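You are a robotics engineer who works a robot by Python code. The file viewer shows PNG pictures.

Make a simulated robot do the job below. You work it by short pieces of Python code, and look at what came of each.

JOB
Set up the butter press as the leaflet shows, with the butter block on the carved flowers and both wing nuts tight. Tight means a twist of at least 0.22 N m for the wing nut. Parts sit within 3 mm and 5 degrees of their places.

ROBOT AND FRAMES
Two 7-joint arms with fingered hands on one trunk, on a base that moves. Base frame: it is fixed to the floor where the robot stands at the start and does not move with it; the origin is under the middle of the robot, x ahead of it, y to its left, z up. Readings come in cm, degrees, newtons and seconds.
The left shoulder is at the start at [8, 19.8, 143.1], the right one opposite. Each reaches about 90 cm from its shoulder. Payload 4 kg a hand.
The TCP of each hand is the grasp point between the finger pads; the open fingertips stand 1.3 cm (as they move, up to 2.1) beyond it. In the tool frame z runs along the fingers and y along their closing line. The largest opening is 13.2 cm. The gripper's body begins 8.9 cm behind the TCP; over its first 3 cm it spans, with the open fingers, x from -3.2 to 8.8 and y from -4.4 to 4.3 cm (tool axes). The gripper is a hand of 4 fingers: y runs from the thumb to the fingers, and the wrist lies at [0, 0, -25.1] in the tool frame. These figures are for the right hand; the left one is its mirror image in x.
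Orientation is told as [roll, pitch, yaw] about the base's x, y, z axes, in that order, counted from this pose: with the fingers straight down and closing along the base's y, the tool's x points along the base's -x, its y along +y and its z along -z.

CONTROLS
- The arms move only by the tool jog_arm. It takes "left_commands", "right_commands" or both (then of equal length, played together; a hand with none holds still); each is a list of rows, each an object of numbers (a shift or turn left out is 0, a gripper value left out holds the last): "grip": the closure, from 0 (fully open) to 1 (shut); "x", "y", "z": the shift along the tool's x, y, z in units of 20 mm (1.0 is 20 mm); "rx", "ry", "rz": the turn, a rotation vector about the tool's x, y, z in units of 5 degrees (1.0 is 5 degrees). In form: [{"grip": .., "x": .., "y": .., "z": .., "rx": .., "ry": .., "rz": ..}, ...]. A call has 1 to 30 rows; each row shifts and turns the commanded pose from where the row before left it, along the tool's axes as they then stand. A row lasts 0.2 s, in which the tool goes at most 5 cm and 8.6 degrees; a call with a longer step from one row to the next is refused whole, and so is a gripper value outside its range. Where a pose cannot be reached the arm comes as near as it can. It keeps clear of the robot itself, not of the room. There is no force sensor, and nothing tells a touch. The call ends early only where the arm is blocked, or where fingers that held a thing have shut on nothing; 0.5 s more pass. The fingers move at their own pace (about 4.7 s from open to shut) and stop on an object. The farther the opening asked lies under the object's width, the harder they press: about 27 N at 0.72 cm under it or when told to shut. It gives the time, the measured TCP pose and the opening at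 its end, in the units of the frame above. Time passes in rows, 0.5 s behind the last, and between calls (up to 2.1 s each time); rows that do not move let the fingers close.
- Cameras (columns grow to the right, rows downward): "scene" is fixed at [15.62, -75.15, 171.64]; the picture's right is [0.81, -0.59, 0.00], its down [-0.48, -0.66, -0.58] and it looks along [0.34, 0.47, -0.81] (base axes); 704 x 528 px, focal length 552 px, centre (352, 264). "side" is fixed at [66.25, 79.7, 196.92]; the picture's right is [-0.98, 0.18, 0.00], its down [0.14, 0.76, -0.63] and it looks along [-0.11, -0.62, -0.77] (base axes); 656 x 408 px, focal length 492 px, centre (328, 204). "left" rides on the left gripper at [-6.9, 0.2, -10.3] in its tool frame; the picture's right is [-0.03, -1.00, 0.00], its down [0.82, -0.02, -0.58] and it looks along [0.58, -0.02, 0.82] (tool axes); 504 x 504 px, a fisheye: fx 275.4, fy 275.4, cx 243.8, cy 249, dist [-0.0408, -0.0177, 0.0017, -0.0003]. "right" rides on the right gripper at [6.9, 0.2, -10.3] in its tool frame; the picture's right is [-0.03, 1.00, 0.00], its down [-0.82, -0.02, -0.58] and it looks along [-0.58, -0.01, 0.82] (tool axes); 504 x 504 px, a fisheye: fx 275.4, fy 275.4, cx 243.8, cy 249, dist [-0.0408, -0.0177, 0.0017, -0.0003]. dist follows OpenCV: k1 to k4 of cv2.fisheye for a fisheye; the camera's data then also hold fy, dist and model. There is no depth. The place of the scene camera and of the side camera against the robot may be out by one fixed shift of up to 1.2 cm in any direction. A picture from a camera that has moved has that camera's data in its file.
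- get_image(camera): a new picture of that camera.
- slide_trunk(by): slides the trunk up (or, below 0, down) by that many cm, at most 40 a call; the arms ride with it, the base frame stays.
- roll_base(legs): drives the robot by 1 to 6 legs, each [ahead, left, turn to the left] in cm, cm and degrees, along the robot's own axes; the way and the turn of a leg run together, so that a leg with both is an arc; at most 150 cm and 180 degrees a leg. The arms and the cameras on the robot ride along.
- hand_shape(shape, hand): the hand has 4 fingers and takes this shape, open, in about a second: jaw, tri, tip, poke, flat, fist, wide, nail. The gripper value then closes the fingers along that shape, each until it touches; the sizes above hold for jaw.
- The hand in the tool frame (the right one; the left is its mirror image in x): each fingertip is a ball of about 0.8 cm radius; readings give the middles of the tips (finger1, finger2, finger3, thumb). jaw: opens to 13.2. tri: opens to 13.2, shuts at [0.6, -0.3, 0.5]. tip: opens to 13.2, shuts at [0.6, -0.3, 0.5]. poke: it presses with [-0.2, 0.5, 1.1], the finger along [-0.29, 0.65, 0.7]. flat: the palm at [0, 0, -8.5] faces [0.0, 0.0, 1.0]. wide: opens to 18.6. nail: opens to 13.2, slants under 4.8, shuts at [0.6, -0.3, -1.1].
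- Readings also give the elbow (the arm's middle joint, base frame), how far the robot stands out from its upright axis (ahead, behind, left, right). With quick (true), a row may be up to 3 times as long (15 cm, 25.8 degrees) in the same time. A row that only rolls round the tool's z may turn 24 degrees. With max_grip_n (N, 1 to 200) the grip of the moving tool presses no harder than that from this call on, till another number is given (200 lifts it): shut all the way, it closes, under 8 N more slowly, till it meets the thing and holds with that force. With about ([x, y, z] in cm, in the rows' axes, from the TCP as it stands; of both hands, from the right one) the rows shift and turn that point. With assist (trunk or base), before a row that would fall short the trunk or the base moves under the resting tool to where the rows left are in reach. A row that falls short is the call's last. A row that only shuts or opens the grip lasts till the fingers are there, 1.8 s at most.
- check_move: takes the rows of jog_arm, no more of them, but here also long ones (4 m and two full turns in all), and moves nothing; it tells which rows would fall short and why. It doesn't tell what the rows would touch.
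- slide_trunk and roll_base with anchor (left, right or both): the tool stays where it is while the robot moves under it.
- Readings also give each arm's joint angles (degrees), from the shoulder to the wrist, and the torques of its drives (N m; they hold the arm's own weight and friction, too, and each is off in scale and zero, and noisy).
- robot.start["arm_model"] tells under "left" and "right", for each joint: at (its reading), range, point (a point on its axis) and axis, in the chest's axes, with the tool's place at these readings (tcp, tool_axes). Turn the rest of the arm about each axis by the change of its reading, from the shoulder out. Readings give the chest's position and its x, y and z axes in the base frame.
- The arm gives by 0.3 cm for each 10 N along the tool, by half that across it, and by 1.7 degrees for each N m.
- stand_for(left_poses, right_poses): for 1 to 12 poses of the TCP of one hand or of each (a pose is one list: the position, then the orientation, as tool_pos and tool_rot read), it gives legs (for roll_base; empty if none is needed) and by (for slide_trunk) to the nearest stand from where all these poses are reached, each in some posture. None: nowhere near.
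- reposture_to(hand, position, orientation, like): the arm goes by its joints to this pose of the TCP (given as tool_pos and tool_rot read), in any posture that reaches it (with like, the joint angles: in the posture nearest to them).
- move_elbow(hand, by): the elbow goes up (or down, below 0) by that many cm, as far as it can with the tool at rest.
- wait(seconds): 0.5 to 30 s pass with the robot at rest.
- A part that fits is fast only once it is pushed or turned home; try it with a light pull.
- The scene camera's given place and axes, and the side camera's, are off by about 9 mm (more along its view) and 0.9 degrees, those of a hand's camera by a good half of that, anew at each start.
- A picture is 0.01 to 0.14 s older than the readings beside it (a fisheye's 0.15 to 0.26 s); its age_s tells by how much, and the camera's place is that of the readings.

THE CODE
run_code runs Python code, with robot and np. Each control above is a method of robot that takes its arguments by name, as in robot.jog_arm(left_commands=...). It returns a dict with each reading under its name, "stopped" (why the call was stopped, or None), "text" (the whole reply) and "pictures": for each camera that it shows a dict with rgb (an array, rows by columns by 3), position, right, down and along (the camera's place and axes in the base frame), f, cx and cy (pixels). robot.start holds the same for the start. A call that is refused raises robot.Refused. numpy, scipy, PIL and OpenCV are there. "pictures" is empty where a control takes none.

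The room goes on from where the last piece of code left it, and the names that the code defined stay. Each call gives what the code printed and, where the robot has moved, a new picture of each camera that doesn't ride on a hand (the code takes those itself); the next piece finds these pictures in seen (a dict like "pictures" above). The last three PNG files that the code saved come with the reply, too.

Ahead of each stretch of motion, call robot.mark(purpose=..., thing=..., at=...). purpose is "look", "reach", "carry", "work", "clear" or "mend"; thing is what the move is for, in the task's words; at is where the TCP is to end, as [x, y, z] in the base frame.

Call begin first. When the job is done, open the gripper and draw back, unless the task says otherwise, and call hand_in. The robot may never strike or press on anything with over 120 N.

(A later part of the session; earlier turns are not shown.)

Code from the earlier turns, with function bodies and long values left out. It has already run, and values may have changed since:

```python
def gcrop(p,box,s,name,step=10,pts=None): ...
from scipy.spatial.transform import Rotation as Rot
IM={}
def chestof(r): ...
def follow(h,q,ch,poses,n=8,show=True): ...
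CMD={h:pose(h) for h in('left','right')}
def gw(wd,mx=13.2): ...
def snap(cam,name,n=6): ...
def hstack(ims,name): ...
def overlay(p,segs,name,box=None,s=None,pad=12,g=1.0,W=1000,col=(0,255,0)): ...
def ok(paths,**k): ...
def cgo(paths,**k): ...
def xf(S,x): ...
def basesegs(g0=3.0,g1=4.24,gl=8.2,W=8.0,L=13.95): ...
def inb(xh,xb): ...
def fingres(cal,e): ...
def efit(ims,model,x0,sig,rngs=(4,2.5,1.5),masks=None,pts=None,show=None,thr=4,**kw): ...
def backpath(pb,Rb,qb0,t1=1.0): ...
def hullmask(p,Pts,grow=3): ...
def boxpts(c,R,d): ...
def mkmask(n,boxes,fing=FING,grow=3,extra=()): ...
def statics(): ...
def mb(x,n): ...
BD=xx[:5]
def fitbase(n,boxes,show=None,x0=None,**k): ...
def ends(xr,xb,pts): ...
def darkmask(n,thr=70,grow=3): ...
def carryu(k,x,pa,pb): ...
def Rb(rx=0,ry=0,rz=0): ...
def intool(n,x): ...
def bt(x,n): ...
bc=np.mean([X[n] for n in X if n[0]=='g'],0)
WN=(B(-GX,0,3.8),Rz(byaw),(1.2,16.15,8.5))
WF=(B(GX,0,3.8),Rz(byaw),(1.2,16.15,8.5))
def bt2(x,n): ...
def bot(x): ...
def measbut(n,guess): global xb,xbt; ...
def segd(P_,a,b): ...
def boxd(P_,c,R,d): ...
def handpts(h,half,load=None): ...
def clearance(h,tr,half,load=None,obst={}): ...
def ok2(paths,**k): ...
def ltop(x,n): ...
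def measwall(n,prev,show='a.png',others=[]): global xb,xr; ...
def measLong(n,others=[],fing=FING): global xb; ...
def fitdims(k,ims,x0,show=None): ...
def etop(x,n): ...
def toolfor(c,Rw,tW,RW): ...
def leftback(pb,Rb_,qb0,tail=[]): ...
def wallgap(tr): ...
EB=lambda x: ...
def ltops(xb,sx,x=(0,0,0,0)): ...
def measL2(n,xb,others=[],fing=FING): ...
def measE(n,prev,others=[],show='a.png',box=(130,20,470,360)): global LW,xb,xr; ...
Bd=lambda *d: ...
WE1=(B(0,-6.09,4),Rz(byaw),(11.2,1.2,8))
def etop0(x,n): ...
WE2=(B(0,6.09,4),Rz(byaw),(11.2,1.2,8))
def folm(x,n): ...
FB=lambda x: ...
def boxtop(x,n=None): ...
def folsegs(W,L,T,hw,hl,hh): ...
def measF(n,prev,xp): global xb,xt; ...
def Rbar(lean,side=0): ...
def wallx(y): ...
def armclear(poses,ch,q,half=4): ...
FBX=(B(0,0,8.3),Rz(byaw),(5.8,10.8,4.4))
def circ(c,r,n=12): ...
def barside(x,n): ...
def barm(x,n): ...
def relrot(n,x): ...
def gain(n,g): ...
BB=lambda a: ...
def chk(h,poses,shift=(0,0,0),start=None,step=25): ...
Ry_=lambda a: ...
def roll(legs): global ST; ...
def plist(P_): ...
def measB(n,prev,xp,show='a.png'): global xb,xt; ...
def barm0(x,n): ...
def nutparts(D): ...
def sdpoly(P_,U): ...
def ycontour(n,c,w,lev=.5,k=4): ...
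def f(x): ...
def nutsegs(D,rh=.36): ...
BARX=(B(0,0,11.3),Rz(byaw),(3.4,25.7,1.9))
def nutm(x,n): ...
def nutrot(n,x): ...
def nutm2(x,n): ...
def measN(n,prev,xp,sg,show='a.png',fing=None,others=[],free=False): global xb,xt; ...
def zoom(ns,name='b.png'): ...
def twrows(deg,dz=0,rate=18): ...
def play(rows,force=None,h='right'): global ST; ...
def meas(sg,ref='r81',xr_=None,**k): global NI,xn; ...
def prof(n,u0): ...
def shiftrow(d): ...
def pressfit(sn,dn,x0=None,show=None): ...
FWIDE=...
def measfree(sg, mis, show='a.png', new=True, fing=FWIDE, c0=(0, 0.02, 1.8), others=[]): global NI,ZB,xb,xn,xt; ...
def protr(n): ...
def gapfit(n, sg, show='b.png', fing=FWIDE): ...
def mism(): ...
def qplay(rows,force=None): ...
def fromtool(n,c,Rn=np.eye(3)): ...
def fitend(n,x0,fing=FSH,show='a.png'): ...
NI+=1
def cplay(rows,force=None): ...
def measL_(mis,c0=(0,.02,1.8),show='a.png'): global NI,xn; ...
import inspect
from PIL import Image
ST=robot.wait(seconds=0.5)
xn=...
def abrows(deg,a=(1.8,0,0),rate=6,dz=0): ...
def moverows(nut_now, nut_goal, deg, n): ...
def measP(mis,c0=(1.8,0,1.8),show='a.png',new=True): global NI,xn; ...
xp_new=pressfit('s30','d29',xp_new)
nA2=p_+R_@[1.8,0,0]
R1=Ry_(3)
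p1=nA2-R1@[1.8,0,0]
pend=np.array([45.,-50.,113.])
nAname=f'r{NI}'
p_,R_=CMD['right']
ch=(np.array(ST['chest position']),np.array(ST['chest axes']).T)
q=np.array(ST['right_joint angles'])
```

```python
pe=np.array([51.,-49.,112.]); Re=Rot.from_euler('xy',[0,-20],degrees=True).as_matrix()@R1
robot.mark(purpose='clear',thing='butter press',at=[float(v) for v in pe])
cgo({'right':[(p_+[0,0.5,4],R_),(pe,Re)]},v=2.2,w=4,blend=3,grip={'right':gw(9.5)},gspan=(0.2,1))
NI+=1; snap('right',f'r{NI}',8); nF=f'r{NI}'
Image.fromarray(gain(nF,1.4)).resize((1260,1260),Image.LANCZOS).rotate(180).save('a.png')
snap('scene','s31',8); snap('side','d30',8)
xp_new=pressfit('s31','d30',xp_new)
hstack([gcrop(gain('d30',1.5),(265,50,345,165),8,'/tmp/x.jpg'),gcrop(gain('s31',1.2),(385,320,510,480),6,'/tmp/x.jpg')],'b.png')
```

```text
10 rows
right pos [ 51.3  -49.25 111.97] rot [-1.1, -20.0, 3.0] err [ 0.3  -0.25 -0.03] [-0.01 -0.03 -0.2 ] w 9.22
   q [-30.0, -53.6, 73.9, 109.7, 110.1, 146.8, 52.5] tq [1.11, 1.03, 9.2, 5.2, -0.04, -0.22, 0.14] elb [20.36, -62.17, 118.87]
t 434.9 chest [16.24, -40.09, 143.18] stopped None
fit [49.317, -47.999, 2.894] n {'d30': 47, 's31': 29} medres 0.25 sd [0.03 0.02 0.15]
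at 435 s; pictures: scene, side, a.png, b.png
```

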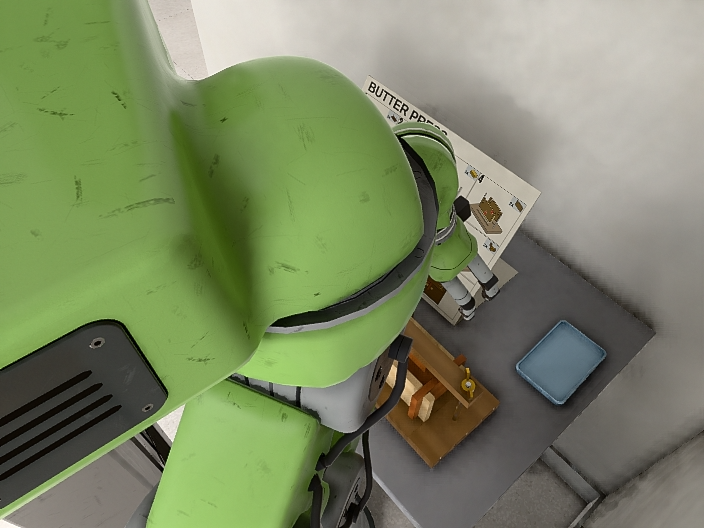

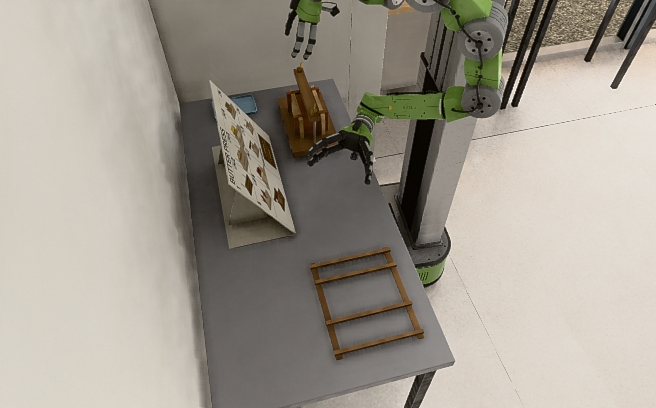

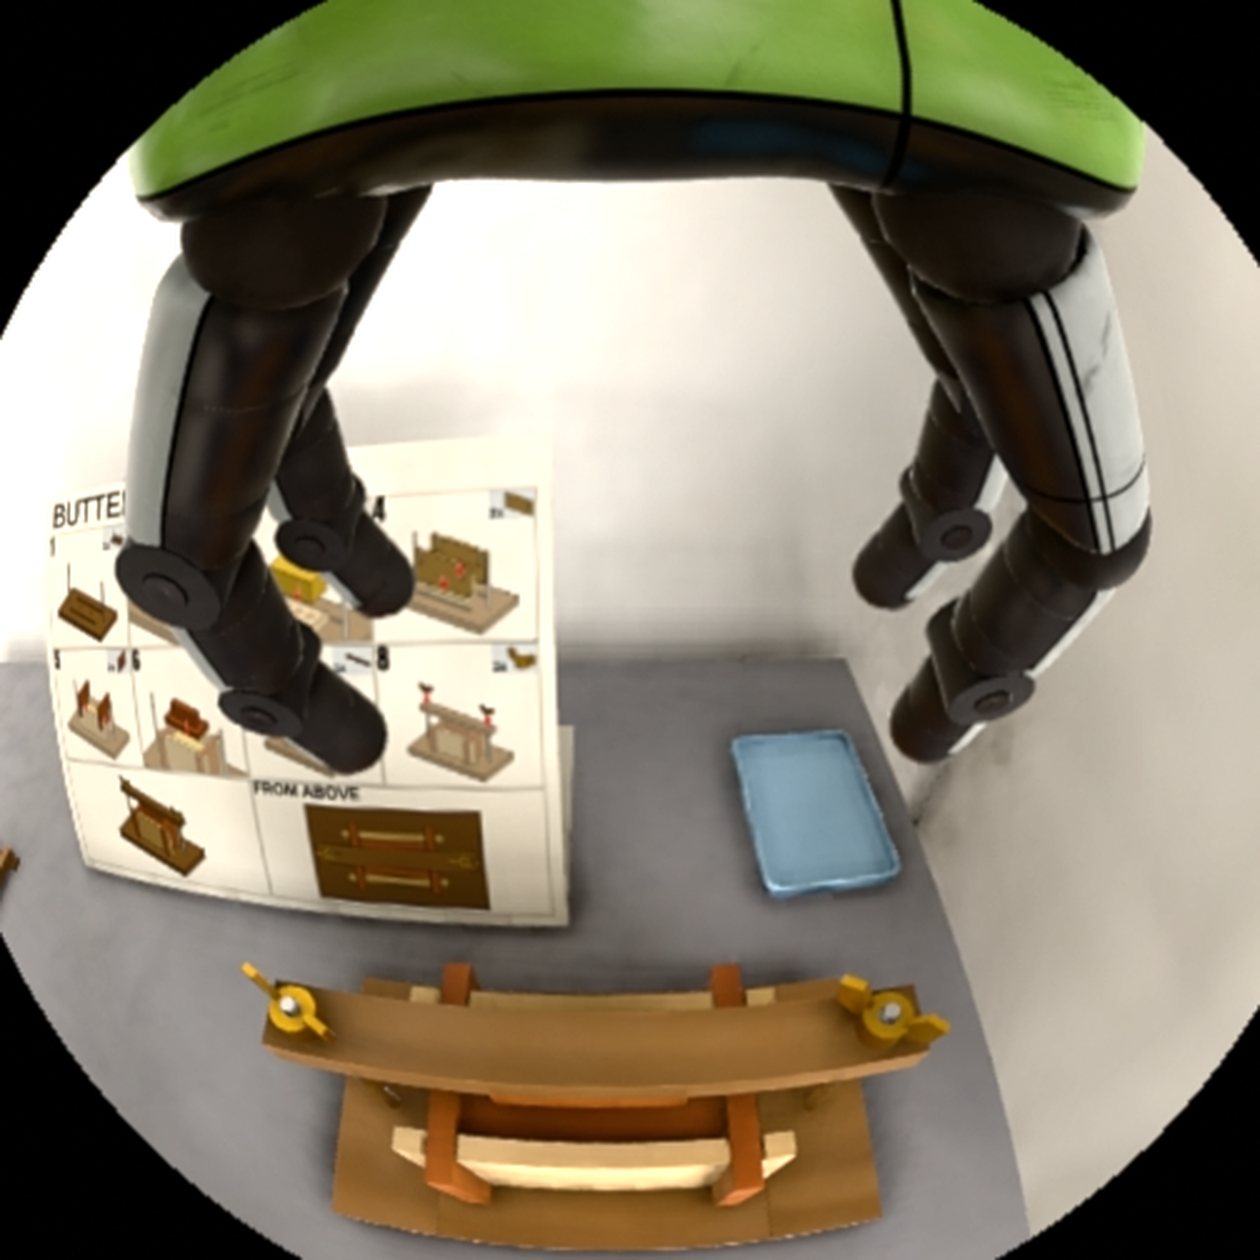

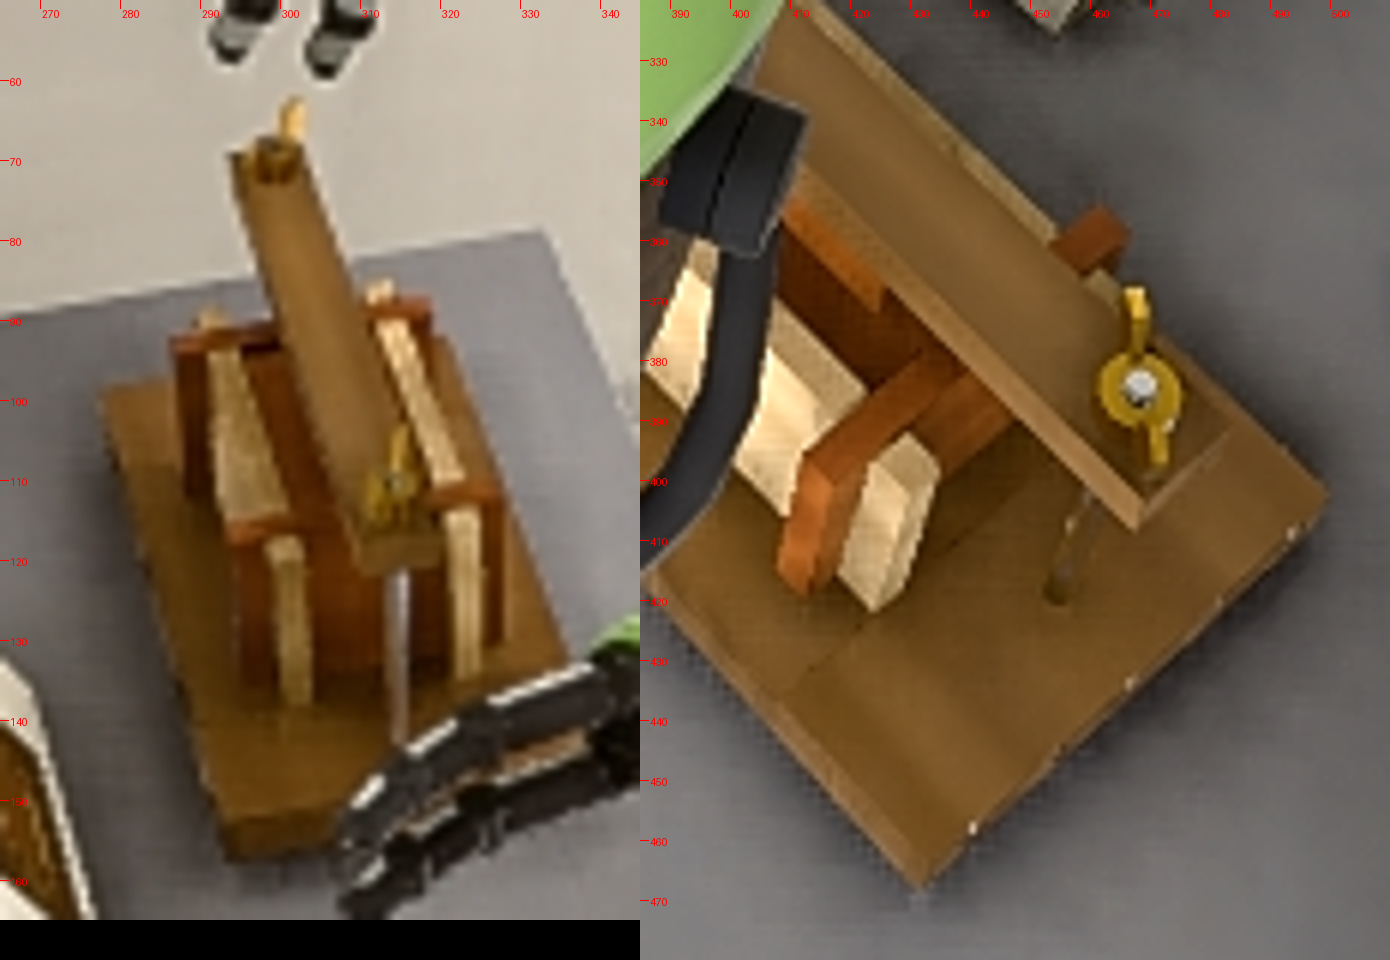

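```python
n=nF
y0=np.r_[bc[0]+0.1,bc[1]+0.2,bc[2],0,0,3.1]
xb=efit([n],lambda x,n:xf(basesegs(*BD),x),y0,[.5,.5,.3,.3,.3,2],masks={n:mkmask(n,statics()+[WN,WF,WE1,WE2,FBX,BARX],fing=FWIDE)},rngs=(6,4,2.5,1.5))
xt=efit([n],boxtop,xb,[.3,.3,.3,1,1,1.5],rngs=(3,2,1.5),masks={n:mkmask(n,[FBX,BARX],fing=FWIDE)})
print('walls vs base',inb(xt,xb))
segs=[xf(basesegs(*BD),xb),boxtop(xt,n)]
for sg,yw in((1,67),(-1,54)):
    x_=efit([n],nutm2,np.r_[xf([0,sg*11,12.2],xb),0,0,yw],[.3,.3,.15,.3,.3,5],rngs=(4,3,2,1.5),thr=2); print('nut',sg,inb(x_,xb)); segs.append(nutm2(x_,n))
overlay(IM[n],np.concatenate([np.array(s) for s in segs]),'a.png',box=(110,0,420,140),s=4)
s0=robot.start['pictures']
hstack([Image.fromarray(s0['side']['rgb']).crop((170,40,470,400)).resize((750,900),Image.LANCZOS),Image.fromarray(IM['d30']['rgb']).crop((170,40,470,400)).resize((750,900),Image.LANCZOS)],'b.png')
```

```text
fit [49.613, -47.471, 82.912, 0.121, -0.149, 3.442] n {'r123': 81} medres 0.12 sd [0.01 0.03 0.04 0.24 0.23 0.09]
fit [49.65, -47.474, 82.993, 0.223, -0.503, 3.54] n {'r123': 71} medres 0.16 sd [0.06 0.06 0.04 0.5  0.38 0.12]
walls vs base (array([ 0.04, -0.01,  0.08]), array([ 0.1 , -0.35,  0.1 ]))
fit [48.805, -36.538, 95.294, 0.013, -0.084, 66.571] n {'r123': 55} medres 0.18 sd [0.04 0.06 0.1  0.24 0.24 0.64]
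nut 1 (array([-0.12, 10.99, 12.36]), array([ 0.09,  0.09, 63.13]))
fit [50.144, -58.534, 95.162, -0.082, 0.014, 53.933] n {'r123': 45} medres 0.17 sd [0.04 0.04 0.1  0.24 0.25 0.64]
nut -1 (array([ -0.1 , -11.05,  12.27]), array([-0.04,  0.2 , 50.49]))
box (110, 0, 420, 140) s 4
at 435 s; pictures: a.png, b.png
```

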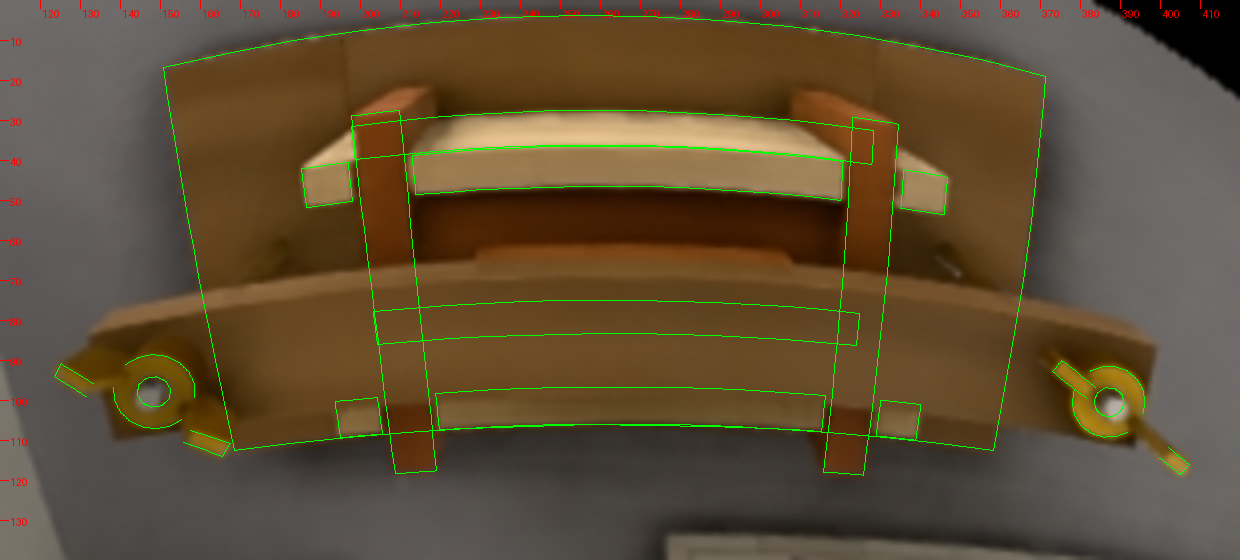

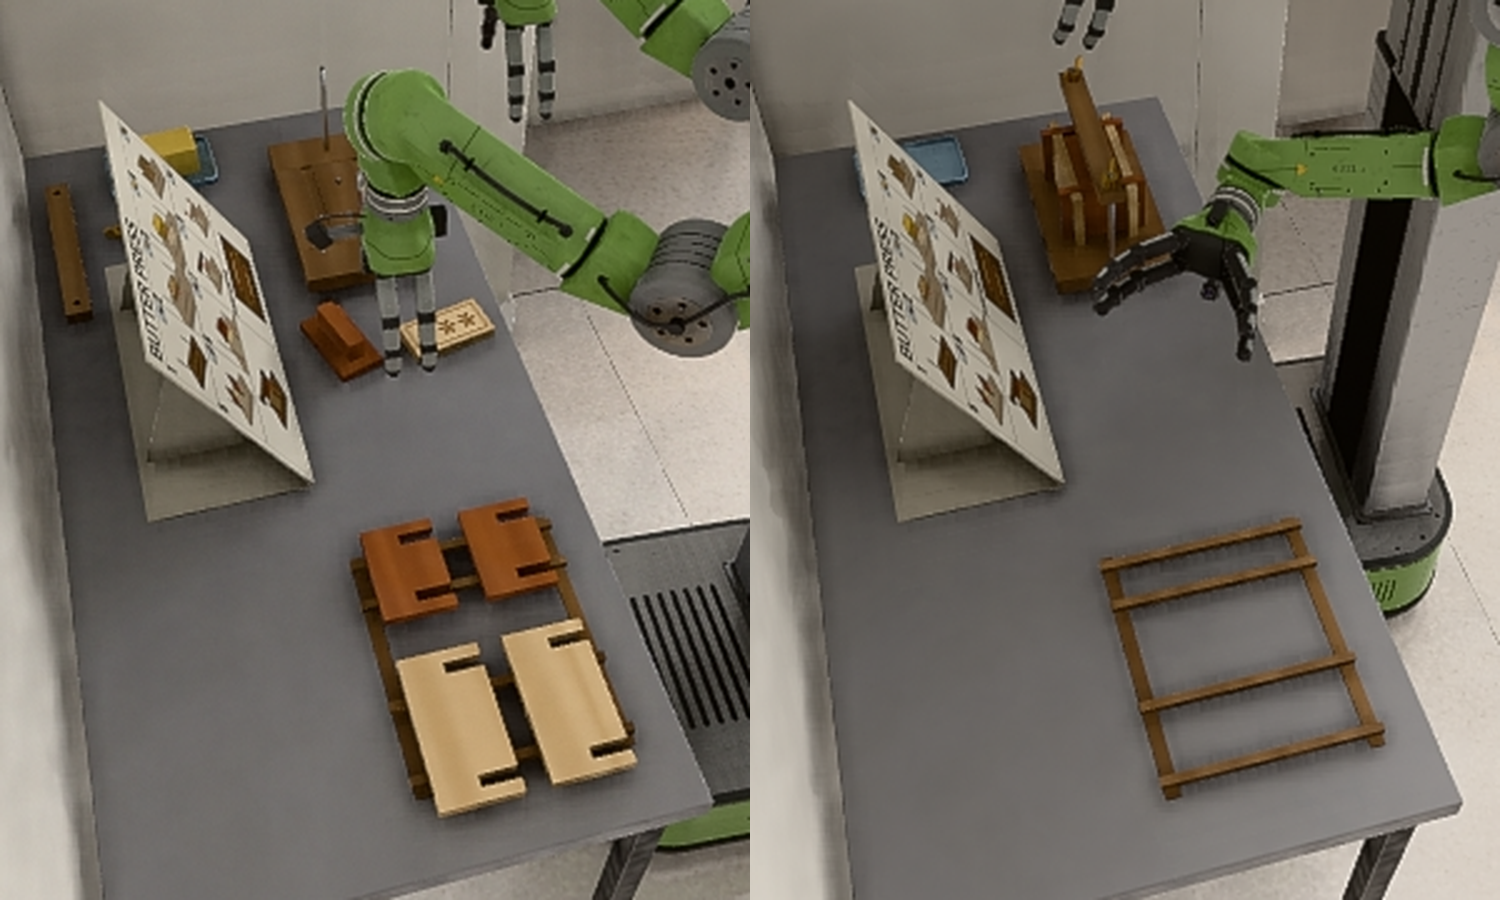

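Request:
hand_in()

```text
Handed in.
```

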